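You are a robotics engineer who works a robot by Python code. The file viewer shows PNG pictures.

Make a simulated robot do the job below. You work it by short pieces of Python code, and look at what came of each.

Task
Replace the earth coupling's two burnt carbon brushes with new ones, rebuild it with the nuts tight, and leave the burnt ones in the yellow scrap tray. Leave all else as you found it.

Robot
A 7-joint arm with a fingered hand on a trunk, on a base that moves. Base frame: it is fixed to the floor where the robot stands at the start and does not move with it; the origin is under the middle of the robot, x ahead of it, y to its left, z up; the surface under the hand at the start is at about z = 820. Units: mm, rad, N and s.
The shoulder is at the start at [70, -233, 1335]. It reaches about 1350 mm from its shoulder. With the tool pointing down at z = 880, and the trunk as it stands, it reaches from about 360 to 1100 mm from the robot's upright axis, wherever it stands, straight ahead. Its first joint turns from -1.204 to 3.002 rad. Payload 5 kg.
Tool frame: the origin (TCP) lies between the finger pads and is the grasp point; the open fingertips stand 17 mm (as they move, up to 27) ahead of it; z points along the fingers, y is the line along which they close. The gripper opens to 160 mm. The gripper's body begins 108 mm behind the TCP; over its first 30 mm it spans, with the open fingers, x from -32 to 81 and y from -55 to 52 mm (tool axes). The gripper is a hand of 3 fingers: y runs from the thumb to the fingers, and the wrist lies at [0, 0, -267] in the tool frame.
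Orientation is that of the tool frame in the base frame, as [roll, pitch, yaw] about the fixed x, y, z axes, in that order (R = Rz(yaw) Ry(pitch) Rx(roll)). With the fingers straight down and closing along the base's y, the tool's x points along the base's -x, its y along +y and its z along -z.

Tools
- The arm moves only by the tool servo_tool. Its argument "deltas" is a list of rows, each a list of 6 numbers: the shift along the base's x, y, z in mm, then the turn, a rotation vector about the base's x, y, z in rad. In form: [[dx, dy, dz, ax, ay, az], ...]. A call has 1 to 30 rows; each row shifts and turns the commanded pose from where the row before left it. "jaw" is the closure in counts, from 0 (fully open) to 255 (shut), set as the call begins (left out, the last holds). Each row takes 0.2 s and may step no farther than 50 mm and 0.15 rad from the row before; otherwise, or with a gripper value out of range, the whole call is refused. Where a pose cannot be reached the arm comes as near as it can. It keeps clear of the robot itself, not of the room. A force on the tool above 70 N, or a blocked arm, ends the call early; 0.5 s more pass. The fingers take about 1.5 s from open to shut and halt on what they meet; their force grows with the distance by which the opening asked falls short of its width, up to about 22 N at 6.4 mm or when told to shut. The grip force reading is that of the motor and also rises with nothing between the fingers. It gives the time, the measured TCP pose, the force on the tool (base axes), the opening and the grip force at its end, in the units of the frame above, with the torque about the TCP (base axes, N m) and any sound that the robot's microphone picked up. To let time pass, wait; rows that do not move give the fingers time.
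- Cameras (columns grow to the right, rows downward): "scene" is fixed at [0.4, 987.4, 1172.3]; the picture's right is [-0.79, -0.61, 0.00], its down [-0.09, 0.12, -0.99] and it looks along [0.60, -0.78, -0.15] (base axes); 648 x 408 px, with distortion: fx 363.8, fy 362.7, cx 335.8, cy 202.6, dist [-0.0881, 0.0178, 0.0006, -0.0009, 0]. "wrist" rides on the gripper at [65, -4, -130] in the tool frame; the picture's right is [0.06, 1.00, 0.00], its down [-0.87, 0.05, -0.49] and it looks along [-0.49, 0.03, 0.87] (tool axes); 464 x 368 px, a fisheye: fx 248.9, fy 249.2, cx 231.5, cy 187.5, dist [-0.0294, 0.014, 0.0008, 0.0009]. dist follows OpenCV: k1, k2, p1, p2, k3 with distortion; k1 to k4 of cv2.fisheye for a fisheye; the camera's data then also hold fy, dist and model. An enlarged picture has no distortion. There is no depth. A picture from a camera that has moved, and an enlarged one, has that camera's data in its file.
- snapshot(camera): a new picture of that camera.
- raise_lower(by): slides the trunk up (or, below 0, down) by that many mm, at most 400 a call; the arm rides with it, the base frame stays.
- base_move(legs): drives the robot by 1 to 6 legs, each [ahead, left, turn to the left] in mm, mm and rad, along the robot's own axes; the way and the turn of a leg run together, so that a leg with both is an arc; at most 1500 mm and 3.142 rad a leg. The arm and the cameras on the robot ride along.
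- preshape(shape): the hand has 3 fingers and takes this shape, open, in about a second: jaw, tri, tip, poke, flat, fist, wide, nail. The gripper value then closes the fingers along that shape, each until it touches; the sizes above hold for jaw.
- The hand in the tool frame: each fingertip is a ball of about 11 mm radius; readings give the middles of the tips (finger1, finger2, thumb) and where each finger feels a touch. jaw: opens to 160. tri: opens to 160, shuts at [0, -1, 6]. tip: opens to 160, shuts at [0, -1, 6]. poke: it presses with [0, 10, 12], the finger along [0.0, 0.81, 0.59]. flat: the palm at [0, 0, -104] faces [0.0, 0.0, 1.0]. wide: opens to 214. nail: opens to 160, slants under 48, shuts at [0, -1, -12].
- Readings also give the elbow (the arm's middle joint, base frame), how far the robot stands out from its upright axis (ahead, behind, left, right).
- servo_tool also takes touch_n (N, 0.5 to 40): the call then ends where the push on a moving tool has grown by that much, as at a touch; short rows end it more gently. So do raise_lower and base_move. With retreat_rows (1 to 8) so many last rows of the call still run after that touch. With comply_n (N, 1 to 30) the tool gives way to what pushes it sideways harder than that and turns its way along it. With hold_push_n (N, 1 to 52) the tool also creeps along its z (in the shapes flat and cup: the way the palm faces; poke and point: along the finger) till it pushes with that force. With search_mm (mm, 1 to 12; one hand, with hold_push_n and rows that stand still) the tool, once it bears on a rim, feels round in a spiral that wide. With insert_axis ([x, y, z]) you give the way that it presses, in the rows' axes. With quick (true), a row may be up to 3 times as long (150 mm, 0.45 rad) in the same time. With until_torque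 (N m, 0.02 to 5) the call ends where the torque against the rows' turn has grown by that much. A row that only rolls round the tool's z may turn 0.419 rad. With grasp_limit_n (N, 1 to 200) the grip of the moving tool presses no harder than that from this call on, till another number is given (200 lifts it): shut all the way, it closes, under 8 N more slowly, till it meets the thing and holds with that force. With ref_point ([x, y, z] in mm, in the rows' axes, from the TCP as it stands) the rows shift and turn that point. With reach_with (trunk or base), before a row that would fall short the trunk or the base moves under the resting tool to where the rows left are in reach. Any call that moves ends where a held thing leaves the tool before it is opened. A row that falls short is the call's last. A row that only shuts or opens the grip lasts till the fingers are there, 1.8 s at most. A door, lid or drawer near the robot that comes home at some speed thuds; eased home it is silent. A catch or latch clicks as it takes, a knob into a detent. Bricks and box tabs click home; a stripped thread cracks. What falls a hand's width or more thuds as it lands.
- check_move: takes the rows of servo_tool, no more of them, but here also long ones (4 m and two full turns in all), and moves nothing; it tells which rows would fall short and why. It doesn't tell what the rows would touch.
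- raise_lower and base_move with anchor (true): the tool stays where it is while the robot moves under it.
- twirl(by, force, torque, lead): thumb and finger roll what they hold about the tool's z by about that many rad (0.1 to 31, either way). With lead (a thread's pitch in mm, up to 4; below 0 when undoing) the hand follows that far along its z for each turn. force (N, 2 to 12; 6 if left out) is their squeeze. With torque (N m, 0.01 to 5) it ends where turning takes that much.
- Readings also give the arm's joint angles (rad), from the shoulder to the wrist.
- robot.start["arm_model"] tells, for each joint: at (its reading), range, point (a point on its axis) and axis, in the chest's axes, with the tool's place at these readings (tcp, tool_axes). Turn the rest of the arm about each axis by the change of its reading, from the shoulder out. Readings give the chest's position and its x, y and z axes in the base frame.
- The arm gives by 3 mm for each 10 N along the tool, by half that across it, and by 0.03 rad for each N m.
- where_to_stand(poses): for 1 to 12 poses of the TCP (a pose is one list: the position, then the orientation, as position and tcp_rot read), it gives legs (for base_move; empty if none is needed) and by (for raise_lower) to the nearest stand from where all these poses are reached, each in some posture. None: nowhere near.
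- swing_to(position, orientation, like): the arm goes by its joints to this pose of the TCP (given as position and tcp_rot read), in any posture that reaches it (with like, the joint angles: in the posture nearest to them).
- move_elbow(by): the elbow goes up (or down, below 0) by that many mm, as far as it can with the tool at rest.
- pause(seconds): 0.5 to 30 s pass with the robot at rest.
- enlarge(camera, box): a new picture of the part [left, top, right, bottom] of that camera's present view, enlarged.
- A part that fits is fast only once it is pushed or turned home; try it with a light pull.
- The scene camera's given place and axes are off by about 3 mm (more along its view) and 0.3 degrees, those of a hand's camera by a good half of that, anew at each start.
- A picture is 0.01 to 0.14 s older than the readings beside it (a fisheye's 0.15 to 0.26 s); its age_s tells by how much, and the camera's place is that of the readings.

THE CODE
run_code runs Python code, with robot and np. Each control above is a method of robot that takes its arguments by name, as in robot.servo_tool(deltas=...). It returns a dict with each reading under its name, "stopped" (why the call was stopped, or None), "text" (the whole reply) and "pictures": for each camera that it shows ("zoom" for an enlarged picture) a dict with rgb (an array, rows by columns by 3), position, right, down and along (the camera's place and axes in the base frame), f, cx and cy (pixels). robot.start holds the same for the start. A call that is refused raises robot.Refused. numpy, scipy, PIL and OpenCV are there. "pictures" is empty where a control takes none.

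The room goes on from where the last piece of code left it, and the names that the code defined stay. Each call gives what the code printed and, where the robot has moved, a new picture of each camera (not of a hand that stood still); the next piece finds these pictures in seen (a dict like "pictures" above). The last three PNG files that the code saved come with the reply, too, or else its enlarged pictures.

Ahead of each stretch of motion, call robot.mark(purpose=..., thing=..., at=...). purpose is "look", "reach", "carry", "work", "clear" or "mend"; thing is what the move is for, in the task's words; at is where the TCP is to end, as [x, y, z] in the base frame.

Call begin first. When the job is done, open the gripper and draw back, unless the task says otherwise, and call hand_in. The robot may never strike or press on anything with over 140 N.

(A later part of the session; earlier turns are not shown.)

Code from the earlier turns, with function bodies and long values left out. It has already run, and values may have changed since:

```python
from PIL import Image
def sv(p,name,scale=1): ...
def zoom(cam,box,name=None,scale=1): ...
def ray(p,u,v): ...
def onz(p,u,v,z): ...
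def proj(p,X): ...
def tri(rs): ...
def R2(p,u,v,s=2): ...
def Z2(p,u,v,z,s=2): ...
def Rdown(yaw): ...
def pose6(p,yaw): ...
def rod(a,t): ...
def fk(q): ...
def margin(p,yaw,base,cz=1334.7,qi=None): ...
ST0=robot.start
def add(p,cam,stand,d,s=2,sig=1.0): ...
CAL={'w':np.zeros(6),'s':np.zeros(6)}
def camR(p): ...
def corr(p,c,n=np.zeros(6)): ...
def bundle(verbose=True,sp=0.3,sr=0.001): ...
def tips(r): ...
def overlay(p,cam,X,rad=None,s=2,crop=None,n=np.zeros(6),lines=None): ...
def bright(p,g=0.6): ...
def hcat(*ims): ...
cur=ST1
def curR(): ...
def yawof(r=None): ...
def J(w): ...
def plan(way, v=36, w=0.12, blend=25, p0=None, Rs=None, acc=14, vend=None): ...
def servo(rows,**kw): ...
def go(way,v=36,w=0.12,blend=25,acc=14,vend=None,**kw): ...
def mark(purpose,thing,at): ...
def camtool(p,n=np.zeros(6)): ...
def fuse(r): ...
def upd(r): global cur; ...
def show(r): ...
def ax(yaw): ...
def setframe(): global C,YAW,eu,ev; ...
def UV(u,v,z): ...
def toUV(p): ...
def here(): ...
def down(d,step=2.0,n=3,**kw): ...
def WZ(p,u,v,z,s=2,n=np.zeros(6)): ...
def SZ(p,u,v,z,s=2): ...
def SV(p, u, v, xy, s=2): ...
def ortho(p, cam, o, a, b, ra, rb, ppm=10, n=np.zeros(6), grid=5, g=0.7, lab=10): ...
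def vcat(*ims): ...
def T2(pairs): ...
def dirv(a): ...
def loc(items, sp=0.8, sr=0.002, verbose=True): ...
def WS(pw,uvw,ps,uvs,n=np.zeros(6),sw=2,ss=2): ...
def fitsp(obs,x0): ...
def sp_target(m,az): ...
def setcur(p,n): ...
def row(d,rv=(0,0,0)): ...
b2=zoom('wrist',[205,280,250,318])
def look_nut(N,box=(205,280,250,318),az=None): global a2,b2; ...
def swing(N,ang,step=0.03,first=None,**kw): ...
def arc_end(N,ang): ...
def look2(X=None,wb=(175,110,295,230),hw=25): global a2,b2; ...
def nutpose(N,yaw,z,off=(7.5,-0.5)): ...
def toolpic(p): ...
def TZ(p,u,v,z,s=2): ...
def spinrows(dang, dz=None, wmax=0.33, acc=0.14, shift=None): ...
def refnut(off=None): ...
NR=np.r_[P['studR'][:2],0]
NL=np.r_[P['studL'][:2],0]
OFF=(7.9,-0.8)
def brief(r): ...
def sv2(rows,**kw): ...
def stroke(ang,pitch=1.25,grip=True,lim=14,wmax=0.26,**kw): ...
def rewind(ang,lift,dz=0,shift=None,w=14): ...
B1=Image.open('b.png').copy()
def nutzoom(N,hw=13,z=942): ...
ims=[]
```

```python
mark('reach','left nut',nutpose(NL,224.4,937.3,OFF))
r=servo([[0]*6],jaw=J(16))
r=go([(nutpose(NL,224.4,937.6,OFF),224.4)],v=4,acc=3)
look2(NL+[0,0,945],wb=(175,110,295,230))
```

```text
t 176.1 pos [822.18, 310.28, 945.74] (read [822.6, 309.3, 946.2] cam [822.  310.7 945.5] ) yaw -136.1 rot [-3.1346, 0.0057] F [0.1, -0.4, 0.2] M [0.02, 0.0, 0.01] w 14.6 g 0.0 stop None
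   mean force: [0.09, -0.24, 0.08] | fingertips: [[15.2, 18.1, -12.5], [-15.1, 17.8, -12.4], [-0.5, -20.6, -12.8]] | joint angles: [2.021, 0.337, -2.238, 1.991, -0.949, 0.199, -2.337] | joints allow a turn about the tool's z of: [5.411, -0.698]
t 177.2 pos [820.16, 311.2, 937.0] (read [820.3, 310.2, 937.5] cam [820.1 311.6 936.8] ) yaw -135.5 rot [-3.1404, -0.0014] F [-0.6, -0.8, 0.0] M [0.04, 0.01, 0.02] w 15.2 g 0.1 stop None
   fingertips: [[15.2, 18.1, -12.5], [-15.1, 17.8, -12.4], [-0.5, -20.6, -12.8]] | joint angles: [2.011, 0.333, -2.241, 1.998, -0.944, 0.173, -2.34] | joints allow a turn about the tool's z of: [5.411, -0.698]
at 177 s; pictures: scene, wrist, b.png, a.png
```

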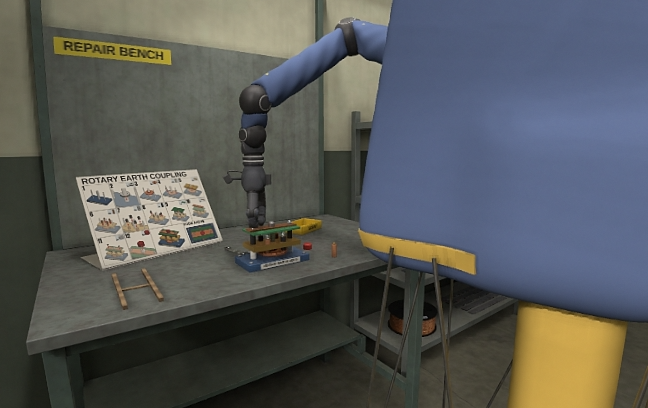

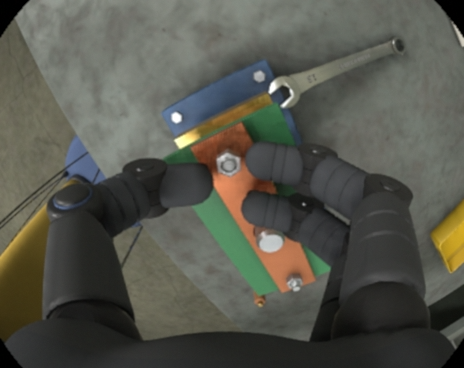

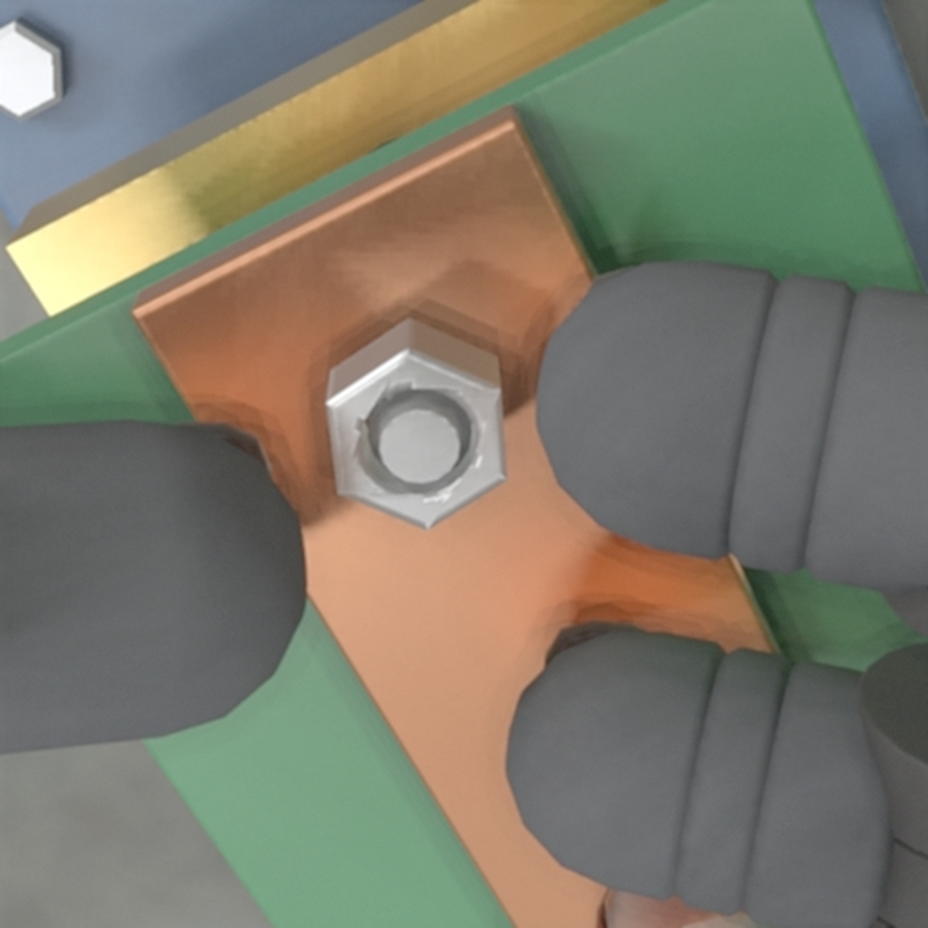

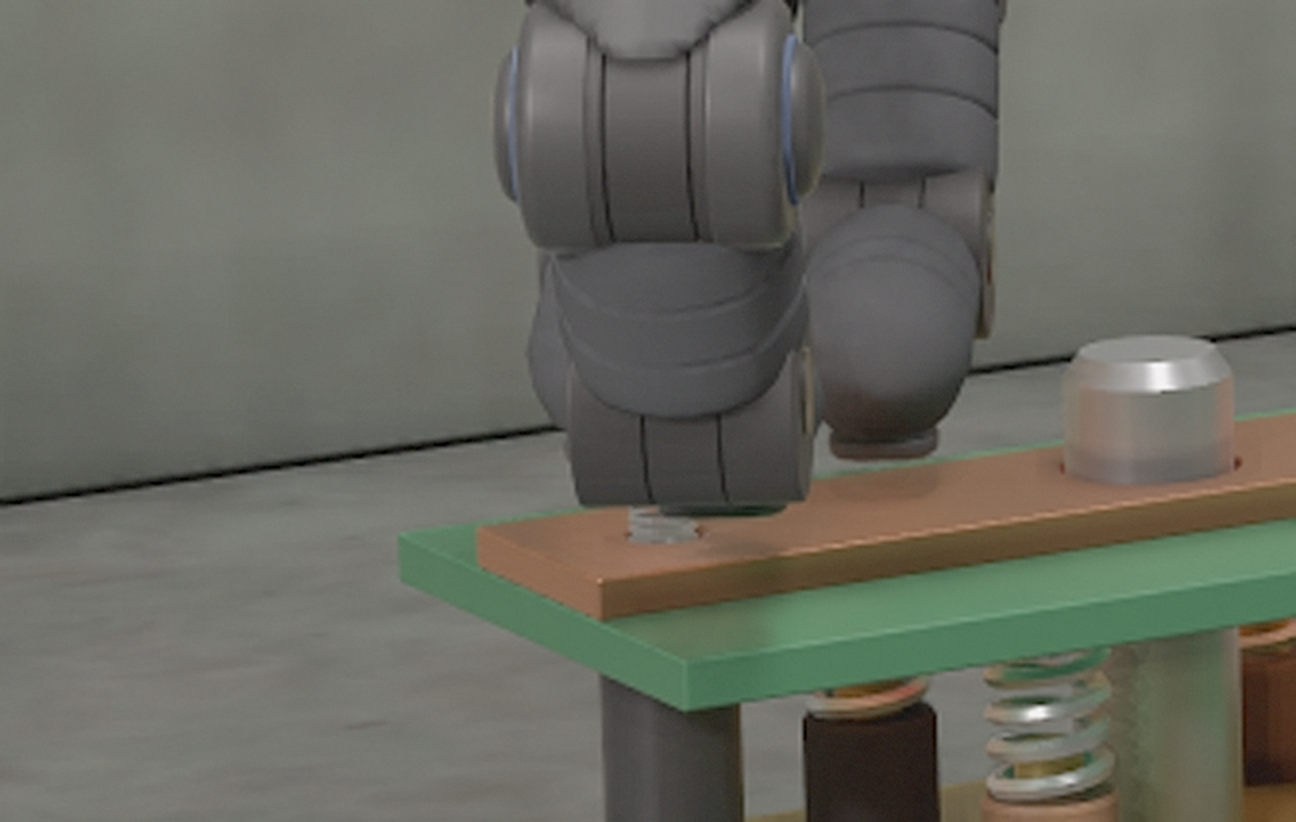

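```python
print(TZ(b2,418,440,937-943.3))
mark('work','left nut',here()+[0,0,12])
r=servo([[0]*6]*2,jaw=255,grasp_limit_n=9)
r=servo([[0,0,1.5,0,0,0]]*4+[[0,0,3,0,0,0]]*2,touch_n=5)
look2(NL+[0,0,945],wb=(175,110,295,230))
```

```text
[ 8.17 -0.35 -6.3 ]
t 178.5 pos [820.51, 310.87, 936.81] (read [820.7, 309.9, 937.4] cam [820.4 311.3 936.6] ) yaw -135.5 rot [-3.1404, -0.0017] F [0.8, 0.1, 0.0] M [-0.02, 0.0, 0.0] w 4.4 g 8.3 stop None
   mean force: [0.32, -0.24, 0.12] | fingertips: [[15.0, 14.6, -10.8], [-15.4, 7.8, -13.4], [-0.2, -15.6, -13.5]] | touch: [[9.9, 5.8, -2.8], -, [7.2, -6.5, -1.9]] | joint angles: [2.011, 0.335, -2.241, 1.998, -0.944, 0.173, -2.342] | joints allow a turn about the tool's z of: [5.411, -0.698]
t 180.0 pos [821.13, 309.76, 949.01] (read [820.7, 310.6, 949.6] cam [821.3 309.4 948.8] ) yaw -135.5 rot [3.1407, -0.0029] F [-0.8, 0.0, -0.3] M [0.01, 0.0, -0.03] w 1.9 g 8.4 stop None
   fingertips: [[15.0, 14.6, -10.8], [-14.3, 6.6, -13.2], [0.5, -14.4, -12.9]] | touch: [[9.8, 6.9, -2.6], -, [7.1, -6.1, -2.0]] | joint angles: [2.025, 0.34, -2.232, 2.002, -0.953, 0.188, -2.34] | joints allow a turn about the tool's z of: [5.411, -0.698]
at 180 s; pictures: scene, wrist, b.png, a.png
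```

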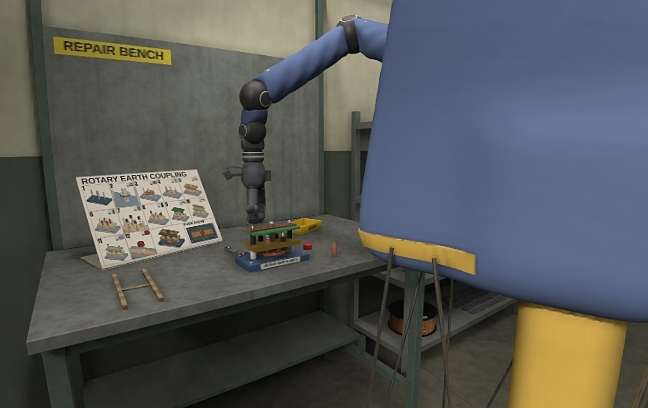

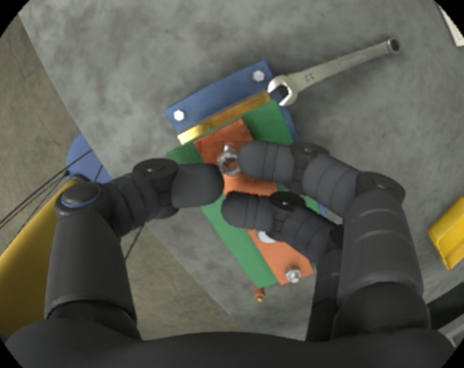

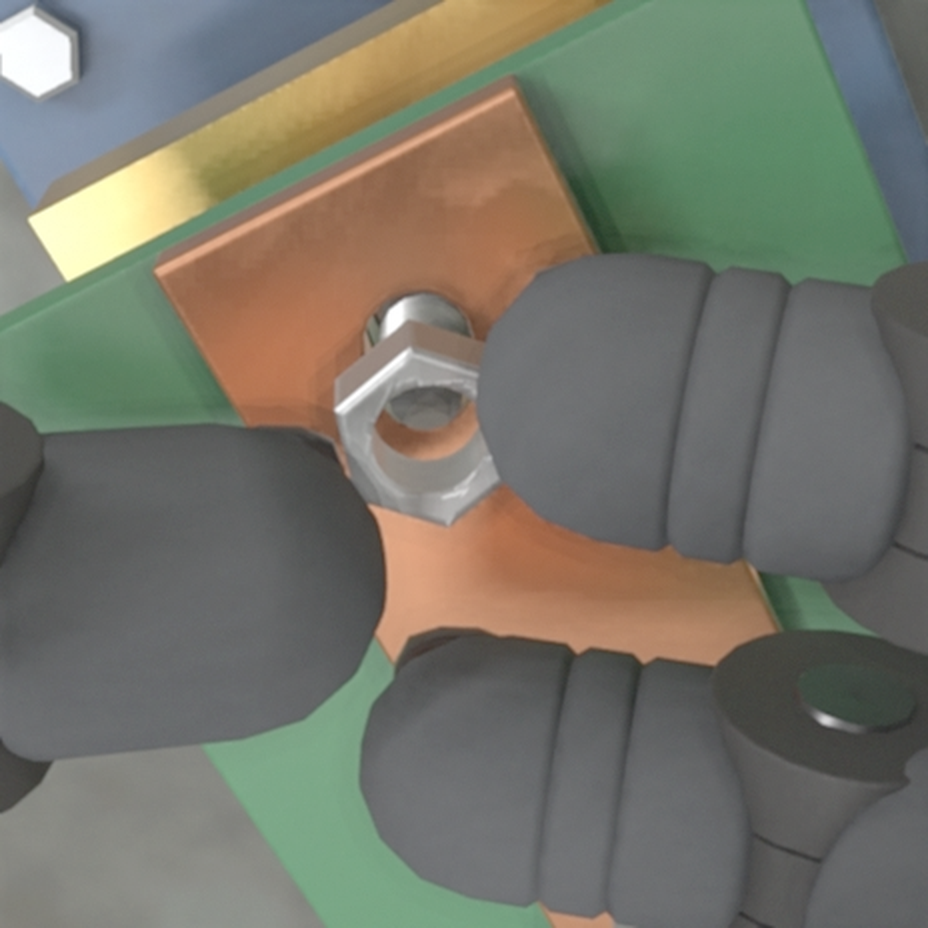

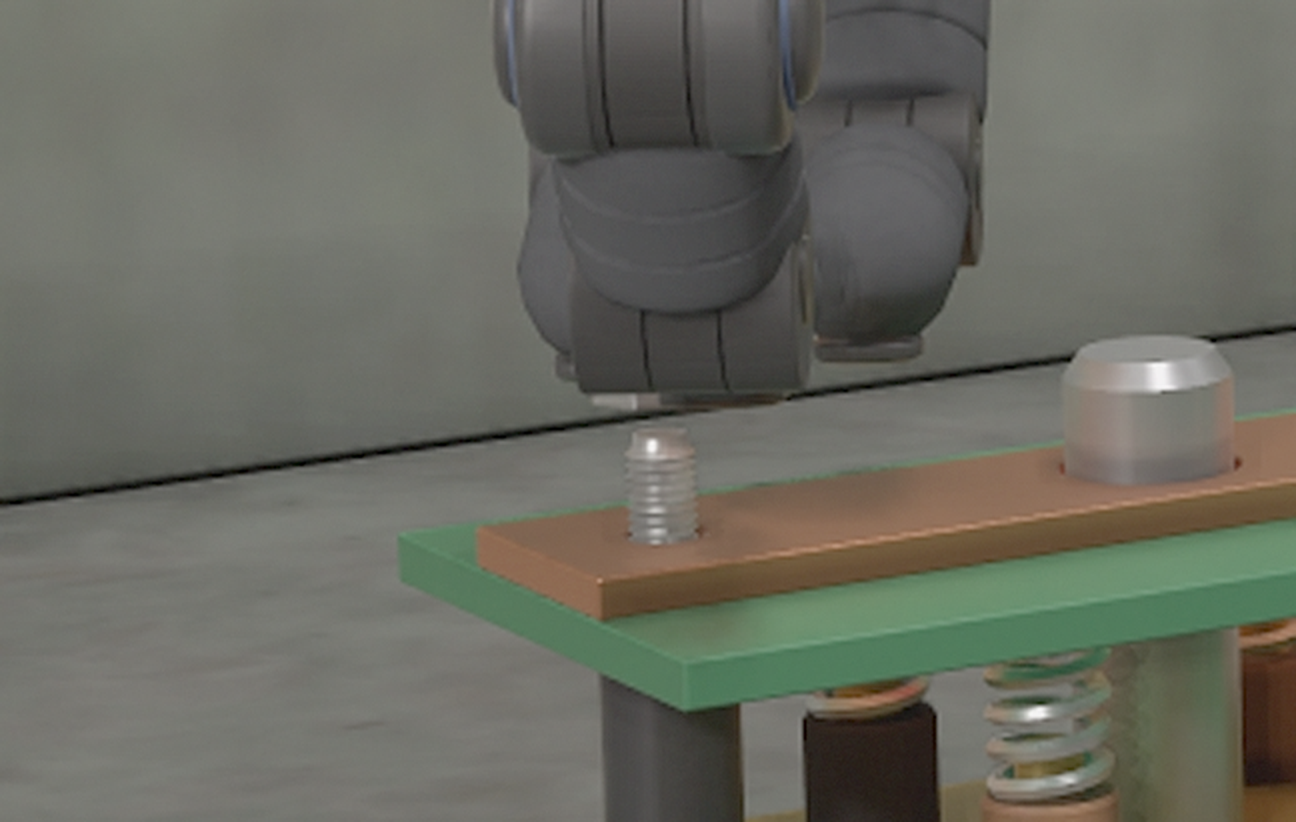

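```python
NLP=UV(178,10,0)
T=nutpose(NLP,224.4,826,OFF)
mark('carry','left nut',T-[0,0,6])
r=go([(here()+25*eu+[0,0,8],224.4),(T+[0,0,125],224.4),(T,224.4)],v=26,acc=8,vend=7,blend=45)
r=down(10,1.3,2.5)
look2(wb=(175,110,295,230))
```

```text
t 183.0 pos [861.72, 420.38, 826.67] (read [863.2, 420.5, 826.2] cam [861.1 420.3 826.9] ) yaw -135.5 rot [3.1402, -0.0018] F [0.7, 0.0, -0.1] M [-0.01, -0.02, -0.01] w 1.1 g 8.6 stop None
   fingertips: [[15.0, 14.6, -10.8], [-14.5, 6.1, -13.4], [0.5, -14.4, -12.9]] | touch: [[8.5, 7.0, -1.9], -, [6.6, -6.1, -1.1]] | joint angles: [1.826, 0.115, -2.255, 1.738, -0.892, 0.143, -2.334] | joints allow a turn about the tool's z of: [5.411, -0.698]
t 184.9 pos [861.65, 420.29, 821.08] (read [863.0, 419.0, 821.2] cam [861.1 420.8 821. ] ) yaw -135.5 rot [-3.141, -0.0021] F [0.0, -0.2, 0.6] M [0.02, -0.01, -0.02] w 1.2 g 8.9 stop stopped in row 7: the force on the tool changed by as much as was asked; the commanded pose now lies on the row's line, as far along as the tool got
   fingertips: [[15.0, 14.6, -10.8], [-14.5, 6.1, -13.4], [0.5, -14.4, -12.9]] | touch: [[8.6, 6.4, -1.4], -, [6.6, -6.0, -1.8]] | joint angles: [1.819, 0.113, -2.257, 1.733, -0.888, 0.138, -2.337] | joints allow a turn about the tool's z of: [5.411, -0.698] | stopped in row 7: the force on the tool changed by as much as was asked; the commanded pose now lies on the row's line, as far along as the tool got
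at 185 s; pictures: scene, wrist, b.png, a.png
```

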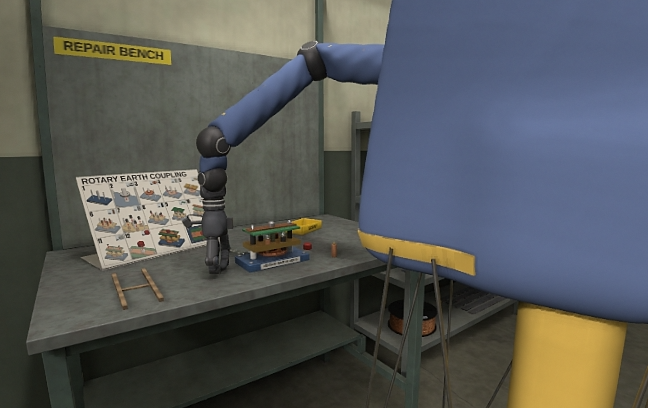

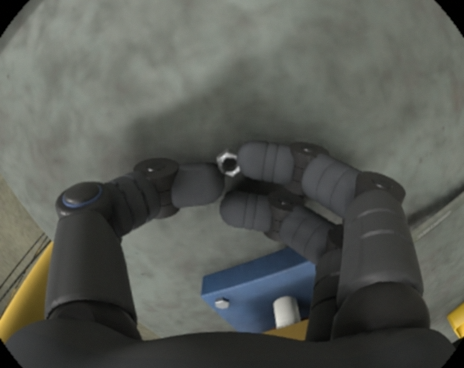

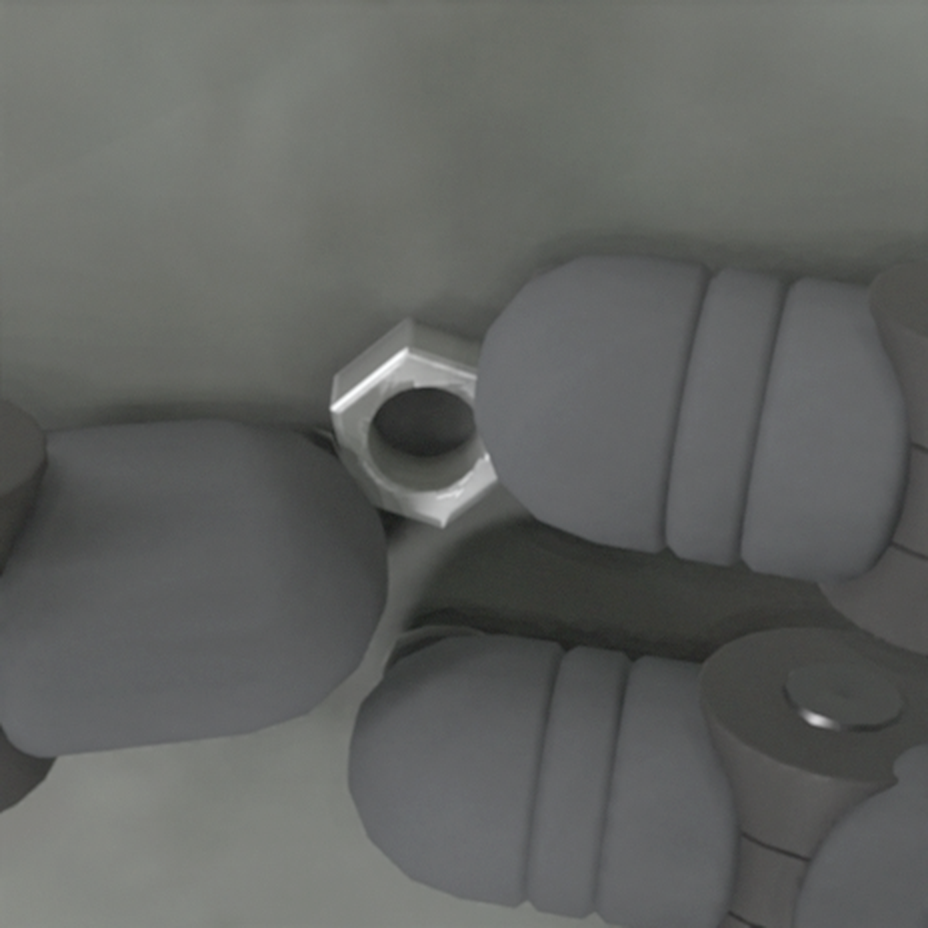

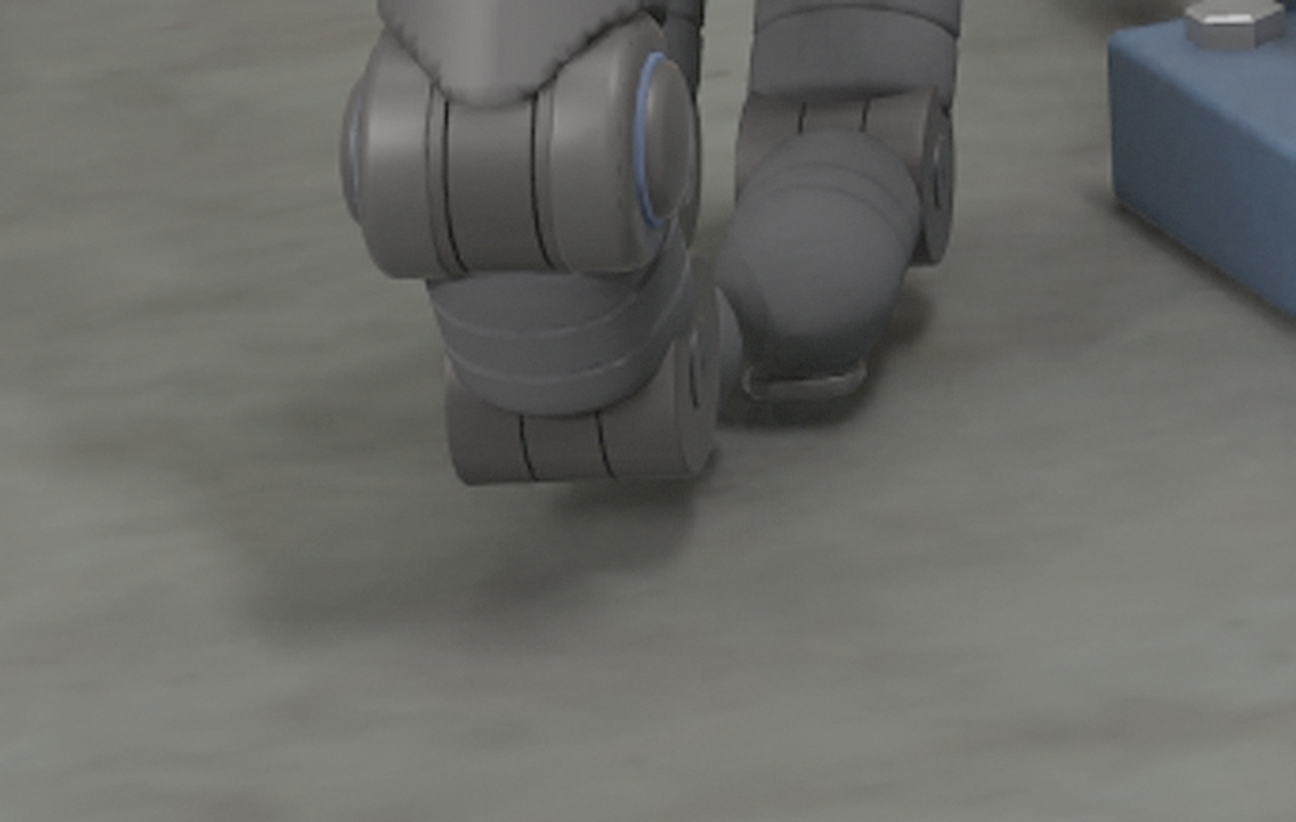

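```python
NLPOSE=(here(),yawof())
mark('clear','left nut',here()+[0,0,30])
r=servo([[0]*6],jaw=J(16))
WNL=zoom('wrist',(175,110,295,230))
T=nutpose(NR,-75.6,952,OFF)
mark('reach','right nut',T)
way=[(here()+[0,0,25],224),(here()+[0,0,150],130),(UV(40,5,985),10),(T+[0,0,18],-75.6),(T,-75.6)]
r=go(way,v=36,w=0.33,blend=40,acc=12,vend=8,quick=True)
look2(NR+[0,0,950],wb=(160,90,310,240),hw=32)
```

```text
t 186.1 pos [861.54, 420.29, 820.89] (read [862.9, 419.1, 821.0] cam [861.  420.8 820.8] ) yaw -135.5 rot [-3.1411, -0.0019] F [0.1, -0.1, 0.1] M [0.01, 0.02, 0.01] w 15.9 g 0.0 stop None
   mean force: [0.12, -0.06, 0.1] | fingertips: [[15.1, 19.4, -11.9], [-15.4, 18.2, -11.8], [0.3, -19.9, -13.7]] | joint angles: [1.819, 0.113, -2.257, 1.733, -0.888, 0.14, -2.335] | joints allow a turn about the tool's z of: [5.411, -0.698]
t 190.6 pos [796.17, 188.73, 951.26] (read [795.9, 188.2, 951.8] cam [796.3 189.  951. ] ) yaw -76.0 rot [3.1363, 0.0048] F [-0.4, -1.0, 0.5] M [0.02, -0.01, 0.0] w 15.8 g 0.1 stop None
   fingertips: [[15.8, 17.9, -12.0], [-15.4, 18.2, -11.8], [0.3, -19.9, -13.7]] | joint angles: [1.885, 0.656, -2.023, 2.108, -1.232, 0.073, 2.735] | joints allow a turn about the tool's z of: [0.175, -5.76]
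at 191 s; pictures: scene, wrist, b.png, a.png
```

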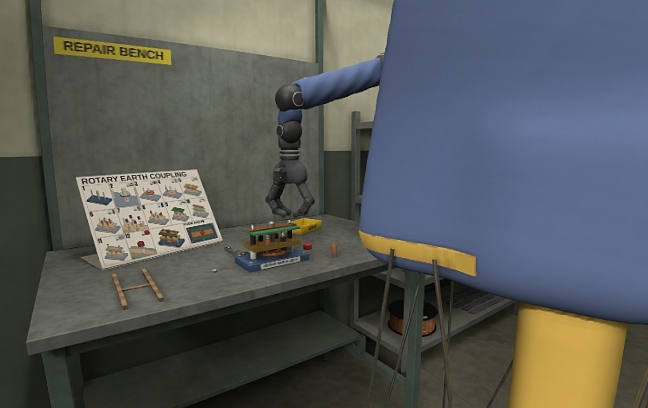

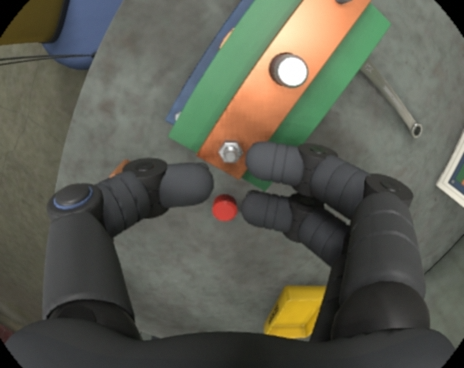

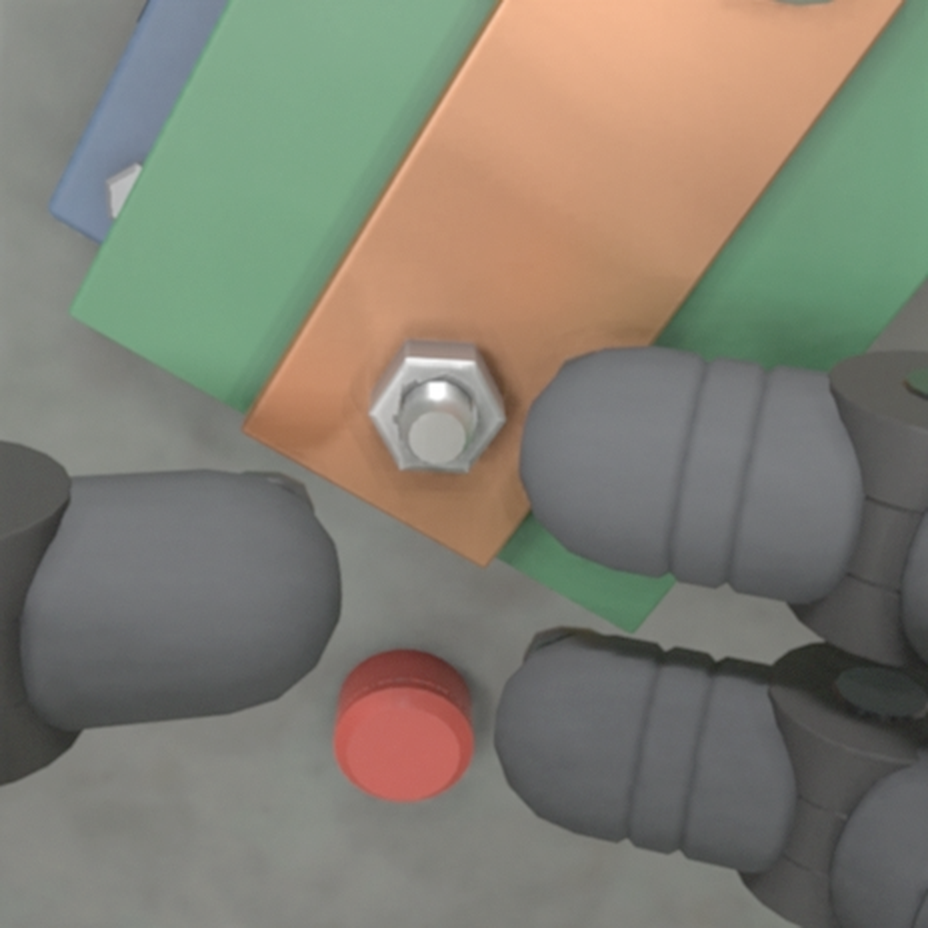

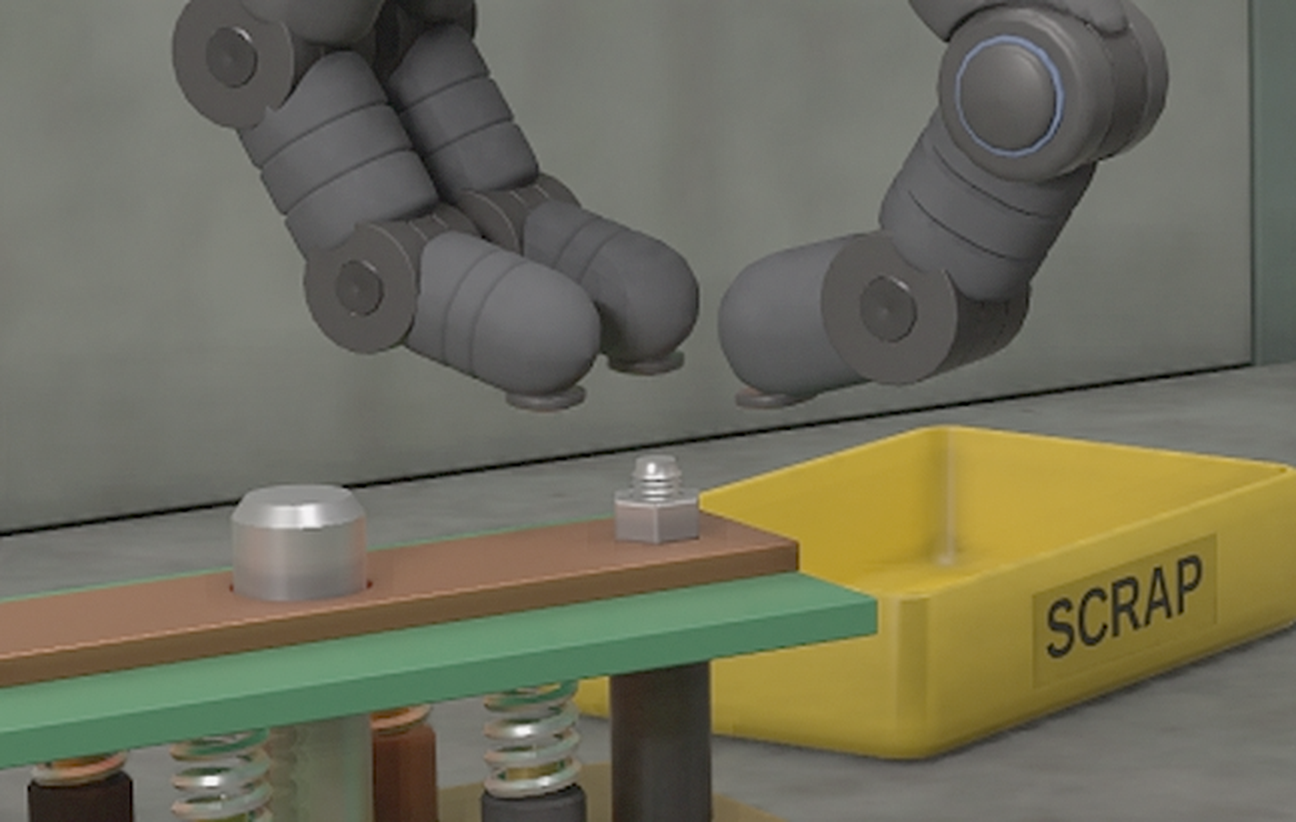

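```python
n=loc([(b2,{'studR':(436,437),'cuFR':(245,431),'cuBR':(486,564),'greenFR':(72,314),'greenBR':(633,631)},2)])
setcur(b2,n);print(here(),TZ(b2,436,437,here()[2]-944.2))
OFF=(8.0,-0.5)
T=nutpose(NR,-75.6,933.0,OFF)
mark('reach','right nut',T)
r=go([(T,-75.6)],v=8,acc=5,vend=3)
b0=zoom('wrist',(175,110,295,230))
mark('work','right nut',nutpose(NR,224.4,937,OFF))
r=stroke(300,lim=12)
look2(NR+[0,0,945],wb=(175,110,295,230));hcat(Image.fromarray(bright(b0)['rgb']),Image.fromarray(bright(b2)['rgb'])).resize((1392,696)).save('b.png');nutzoom(NR).save('c.png')
```

```text
loc [-2.02  0.49  0.42 -0.16  1.07 -6.33] res [ 2.5 -0.  -0.1 -0.8 -0.8  0.5 -0.2 -0.9 -1.2  1.3]
[793.73 189.3  951.44] [7.58 0.52 7.24]
t 191.7 pos [797.55, 189.6, 933.58] (read [799.4, 189.6, 932.8] cam [796.8 189.6 933.9] ) yaw -75.0 rot [-3.1412, -0.007] F [0.2, -0.2, 0.0] M [0.0, -0.04, 0.01] w 15.8 g 0.1 stop None
   fingertips: [[15.8, 17.9, -12.0], [-15.4, 18.2, -11.8], [0.3, -19.9, -13.7]] | joint angles: [1.855, 0.656, -2.03, 2.091, -1.216, 0.056, 2.698] | joints allow a turn about the tool's z of: [0.349, -5.76]
t 197.2 [788.3 191.1 936. ] yaw -134.7 F [-3.4, -1.8, 1.5] M [0.03, 0.0, 0.02] g 11.6 stop None | fingertips: [[14.7, 12.4, -9.6], [-15.0, 3.8, -14.6], [-0.4, -14.9, -13.6]] | touch: [[8.6, 5.6, -0.2], -, [6.5, -7.3, -2.5]]
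at 197 s; pictures: scene, wrist, a.png, b.png, c.png
```

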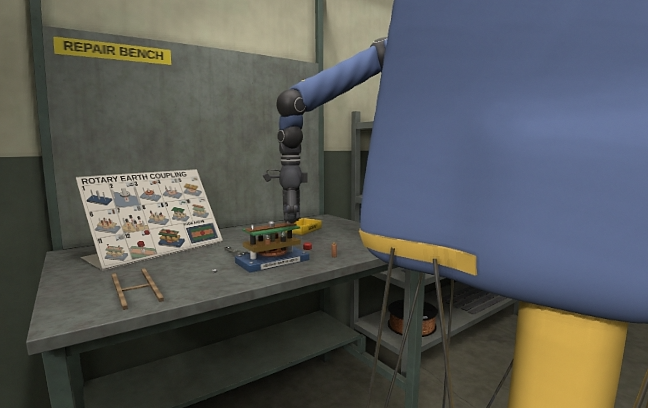

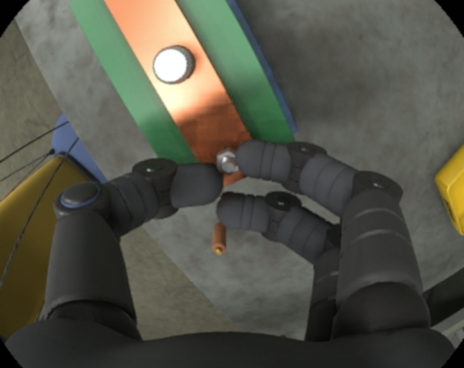

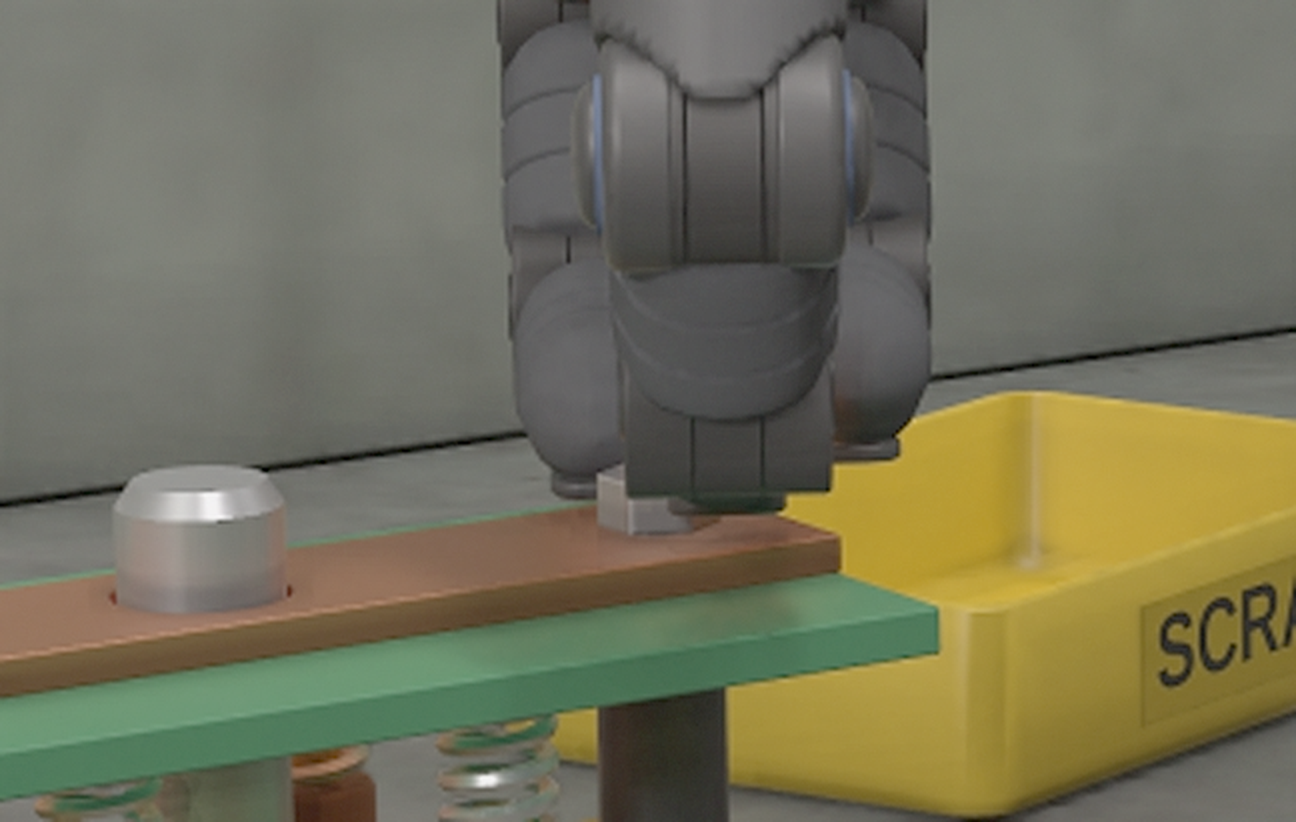

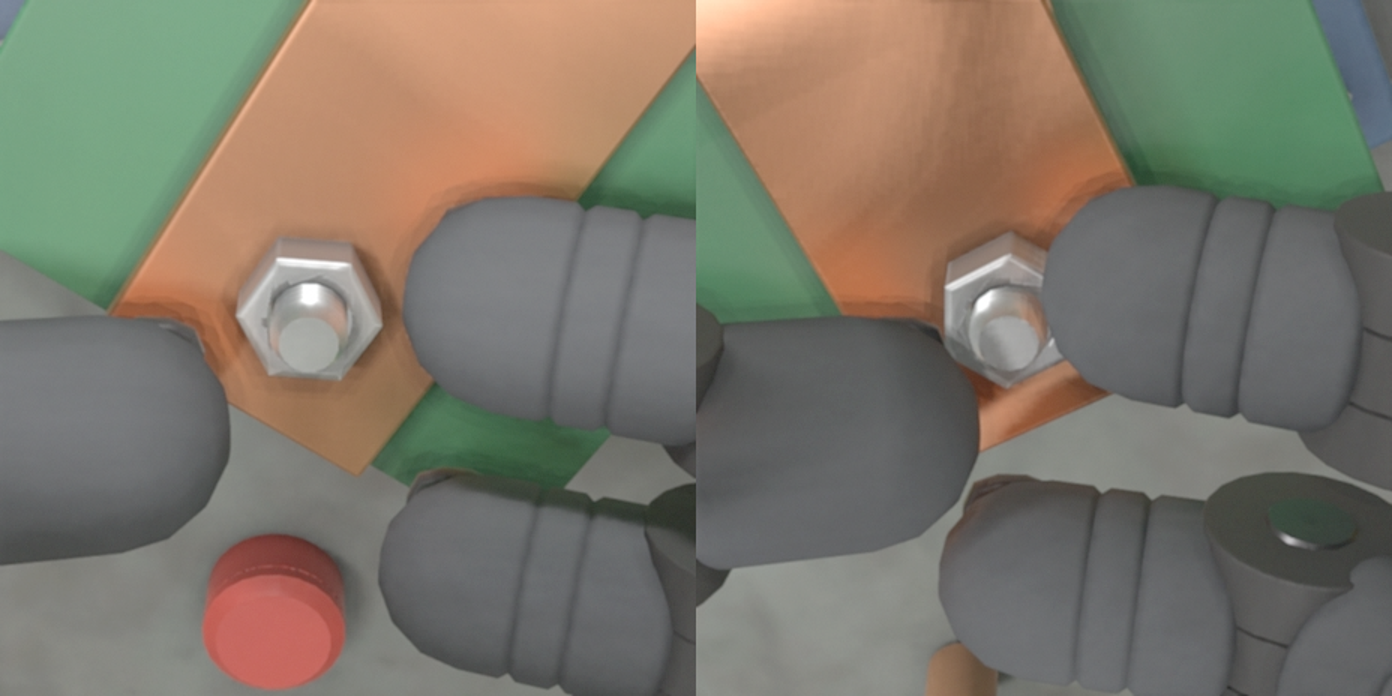

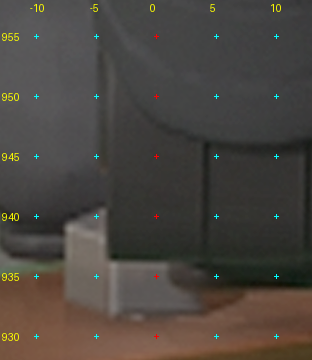

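```python
ims=[];zb=933.1
for i in range(4):
    dz=np.clip((zb+0.2)-(here()[2]-1.2),-3,3)
    r=rewind(-300,max(4,943.5-here()[2]),dz=dz)
    ims.append(nutzoom(NR))
    if r['stopped']: break
    r=stroke(300,pitch=0.5,lim=12 if i<3 else 9);zb=min(zb+1.04,936.9)
    if r['stopped'] or 'touch' not in r['text']: break
ims.append(nutzoom(NR))
look2(NR+[0,0,945],wb=(175,110,295,230));hcat(*ims).save('c.png')
```

```text
t 202.9 [797.3 188.4 933.9] yaw -75.3 F [0.4, -0.3, 0.1] M [-0.01, -0.01, 0.01] g 0.2 stop None | fingertips: [[14.2, 17.8, -11.8], [-15.1, 17.4, -12.4], [-0.3, -18.8, -13.0]]
t 208.5 [787.6 191.7 935.2] yaw -134.9 F [-2.2, 1.7, 1.8] M [0.04, -0.01, 0.0] g 12.1 stop None | fingertips: [[15.9, 14.5, -10.8], [-14.9, 5.1, -13.7], [0.2, -14.0, -13.0]] | touch: [[8.8, 7.0, -2.3], -, [7.1, -5.9, -1.8]]
t 213.3 [798.2 187.7 933.4] yaw -75.4 F [-0.1, -0.1, 0.5] M [-0.02, 0.02, 0.0] g 0.1 stop None | fingertips: [[15.6, 18.4, -12.3], [-15.3, 16.6, -11.9], [-0.1, -18.3, -13.1]]
t 218.7 [789.1 191.1 935.9] yaw -135.1 F [-4.0, -0.2, 5.7] M [0.03, -0.05, 0.0] g 12.0 stop None | fingertips: [[14.9, 13.1, -10.8], [-15.3, 4.2, -15.0], [0.2, -13.6, -12.2]] | touch: [[10.1, 6.3, -1.6], -, [6.9, -5.9, -1.3]]
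t 224.4 [797.2 189.2 935.2] yaw -75.1 F [0.1, 1.0, 0.4] M [-0.03, 0.02, 0.01] g 0.1 stop None | fingertips: [[15.2, 18.1, -12.1], [-14.6, 17.1, -11.9], [-0.1, -18.6, -13.4]]
t 229.8 [788.5 191.3 937. ] yaw -134.9 F [-3.7, 0.3, 4.9] M [0.0, -0.02, -0.02] g 11.7 stop None | fingertips: [[14.9, 13.5, -10.5], [-15.2, 4.2, -13.4], [-0.4, -13.8, -13.1]] | touch: [[10.1, 6.9, -2.1], -, [6.6, -5.5, -2.2]]
t 235.5 [797.8 188.9 935.8] yaw -75.4 F [0.4, -0.4, -0.4] M [0.0, -0.03, 0.0] g 0.0 stop None | fingertips: [[15.5, 17.9, -11.0], [-15.6, 16.8, -11.9], [-0.4, -18.0, -13.4]]
t 241.0 [789.2 190.9 936.8] yaw -134.7 F [-1.9, 1.2, 5.6] M [0.03, -0.05, 0.0] g 9.0 stop None | fingertips: [[15.8, 13.0, -10.1], [-14.5, 6.0, -14.7], [-0.5, -15.7, -13.1]] | touch: [[10.3, 6.2, -3.0], -, [6.5, -6.9, -3.3]]
at 241 s; pictures: scene, wrist, b.png, a.png, c.png
```

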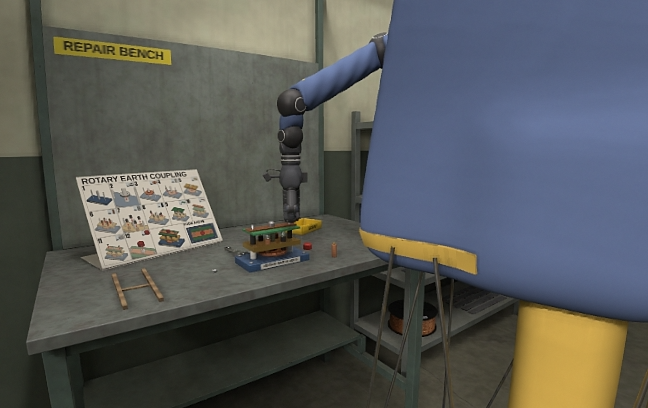

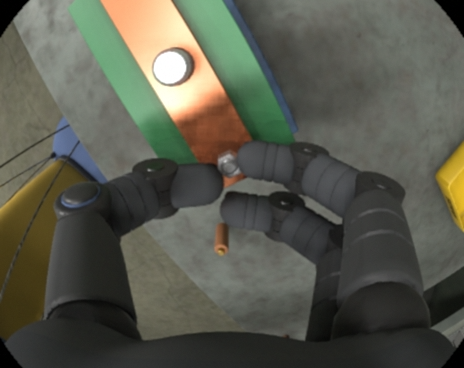

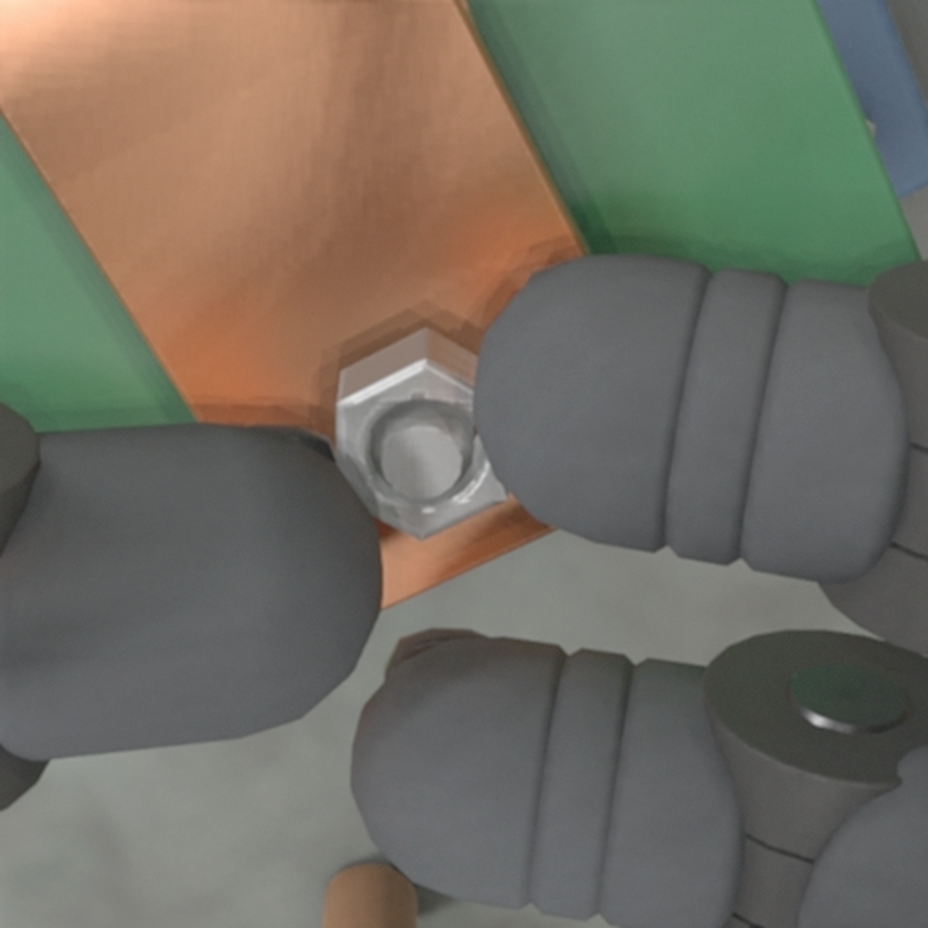

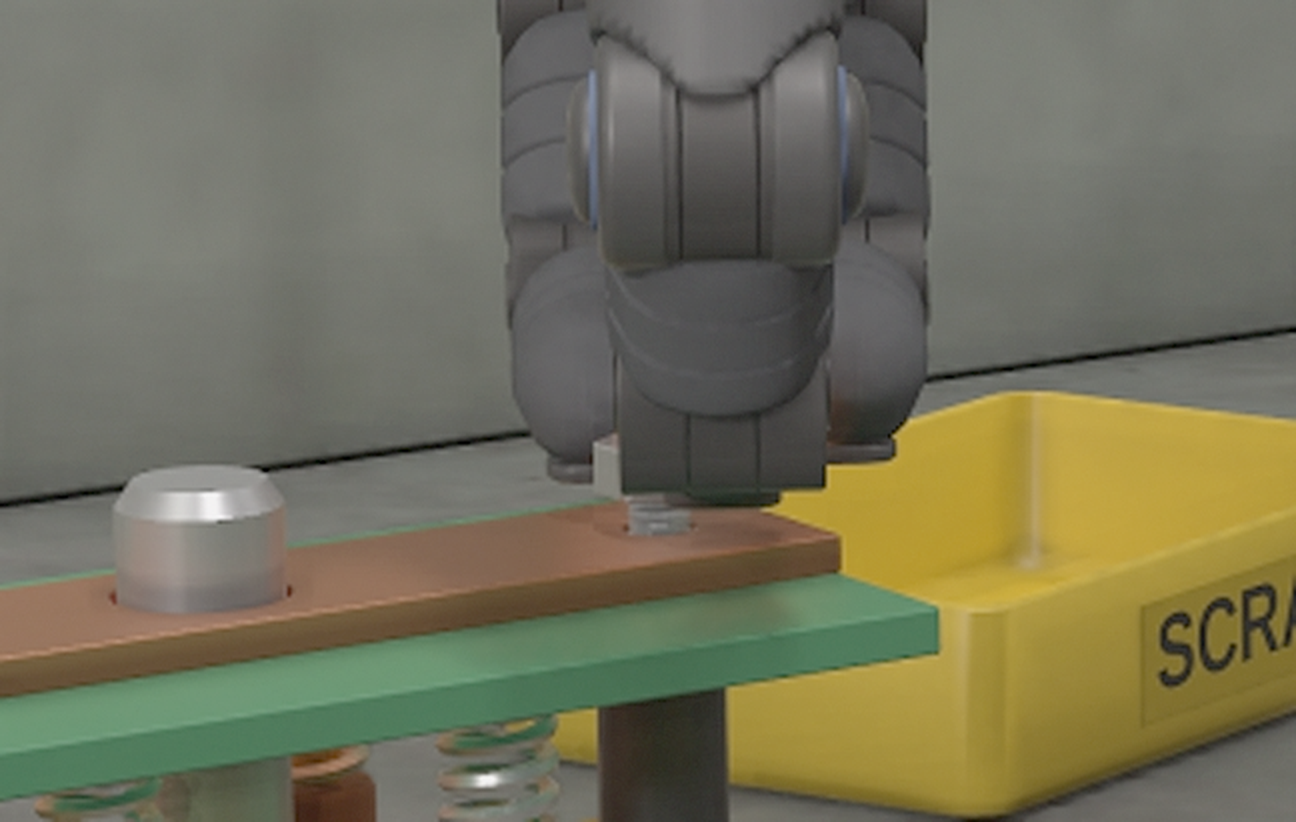

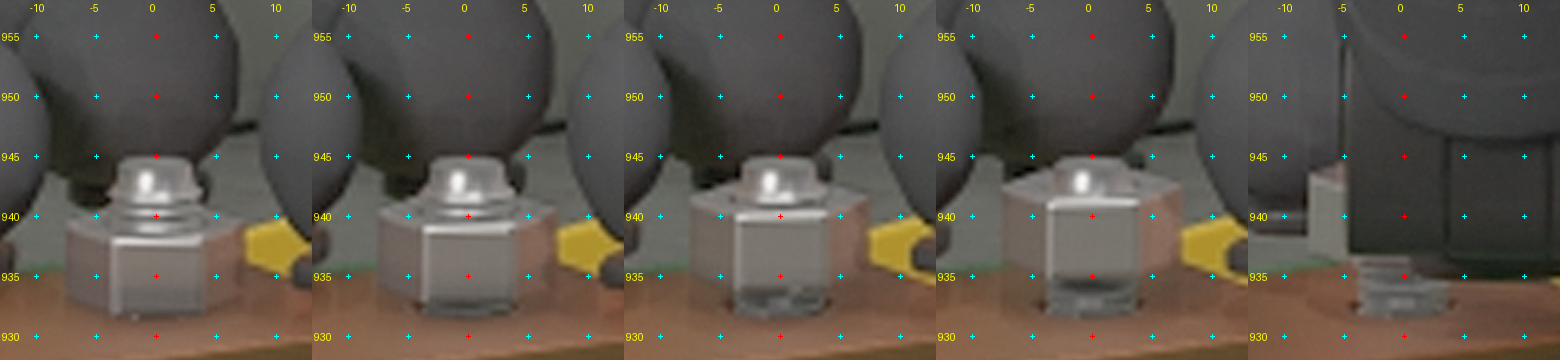

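```python
mark('work','right nut',here()+[0,0,13])
r=servo([[0,0,1.5,0,0,0]]*4+[[0,0,3.5,0,0,0]]*2,touch_n=10)
look2(NR+[0,0,945],wb=(175,110,295,230))
```

```text
t 242.5 pos [789.74, 190.84, 948.27] (read [790.3, 189.6, 947.8] cam [789.5 191.4 948.5] ) yaw -135.2 rot [-3.139, -0.0026] F [0.3, 0.6, 0.2] M [0.01, 0.01, -0.03] w 1.5 g 9.5 stop None
   fingertips: [[15.8, 13.0, -10.1], [-14.5, 6.0, -14.7], [0.6, -13.4, -12.8]] | touch: [[11.1, 6.1, -4.6], -, [7.0, -5.9, -2.5]] | joint angles: [2.021, 0.586, -2.232, 2.126, -1.044, 0.113, -2.48] | joints allow a turn about the tool's z of: [5.411, -0.524]
at 243 s; pictures: scene, wrist, b.png, a.png
```

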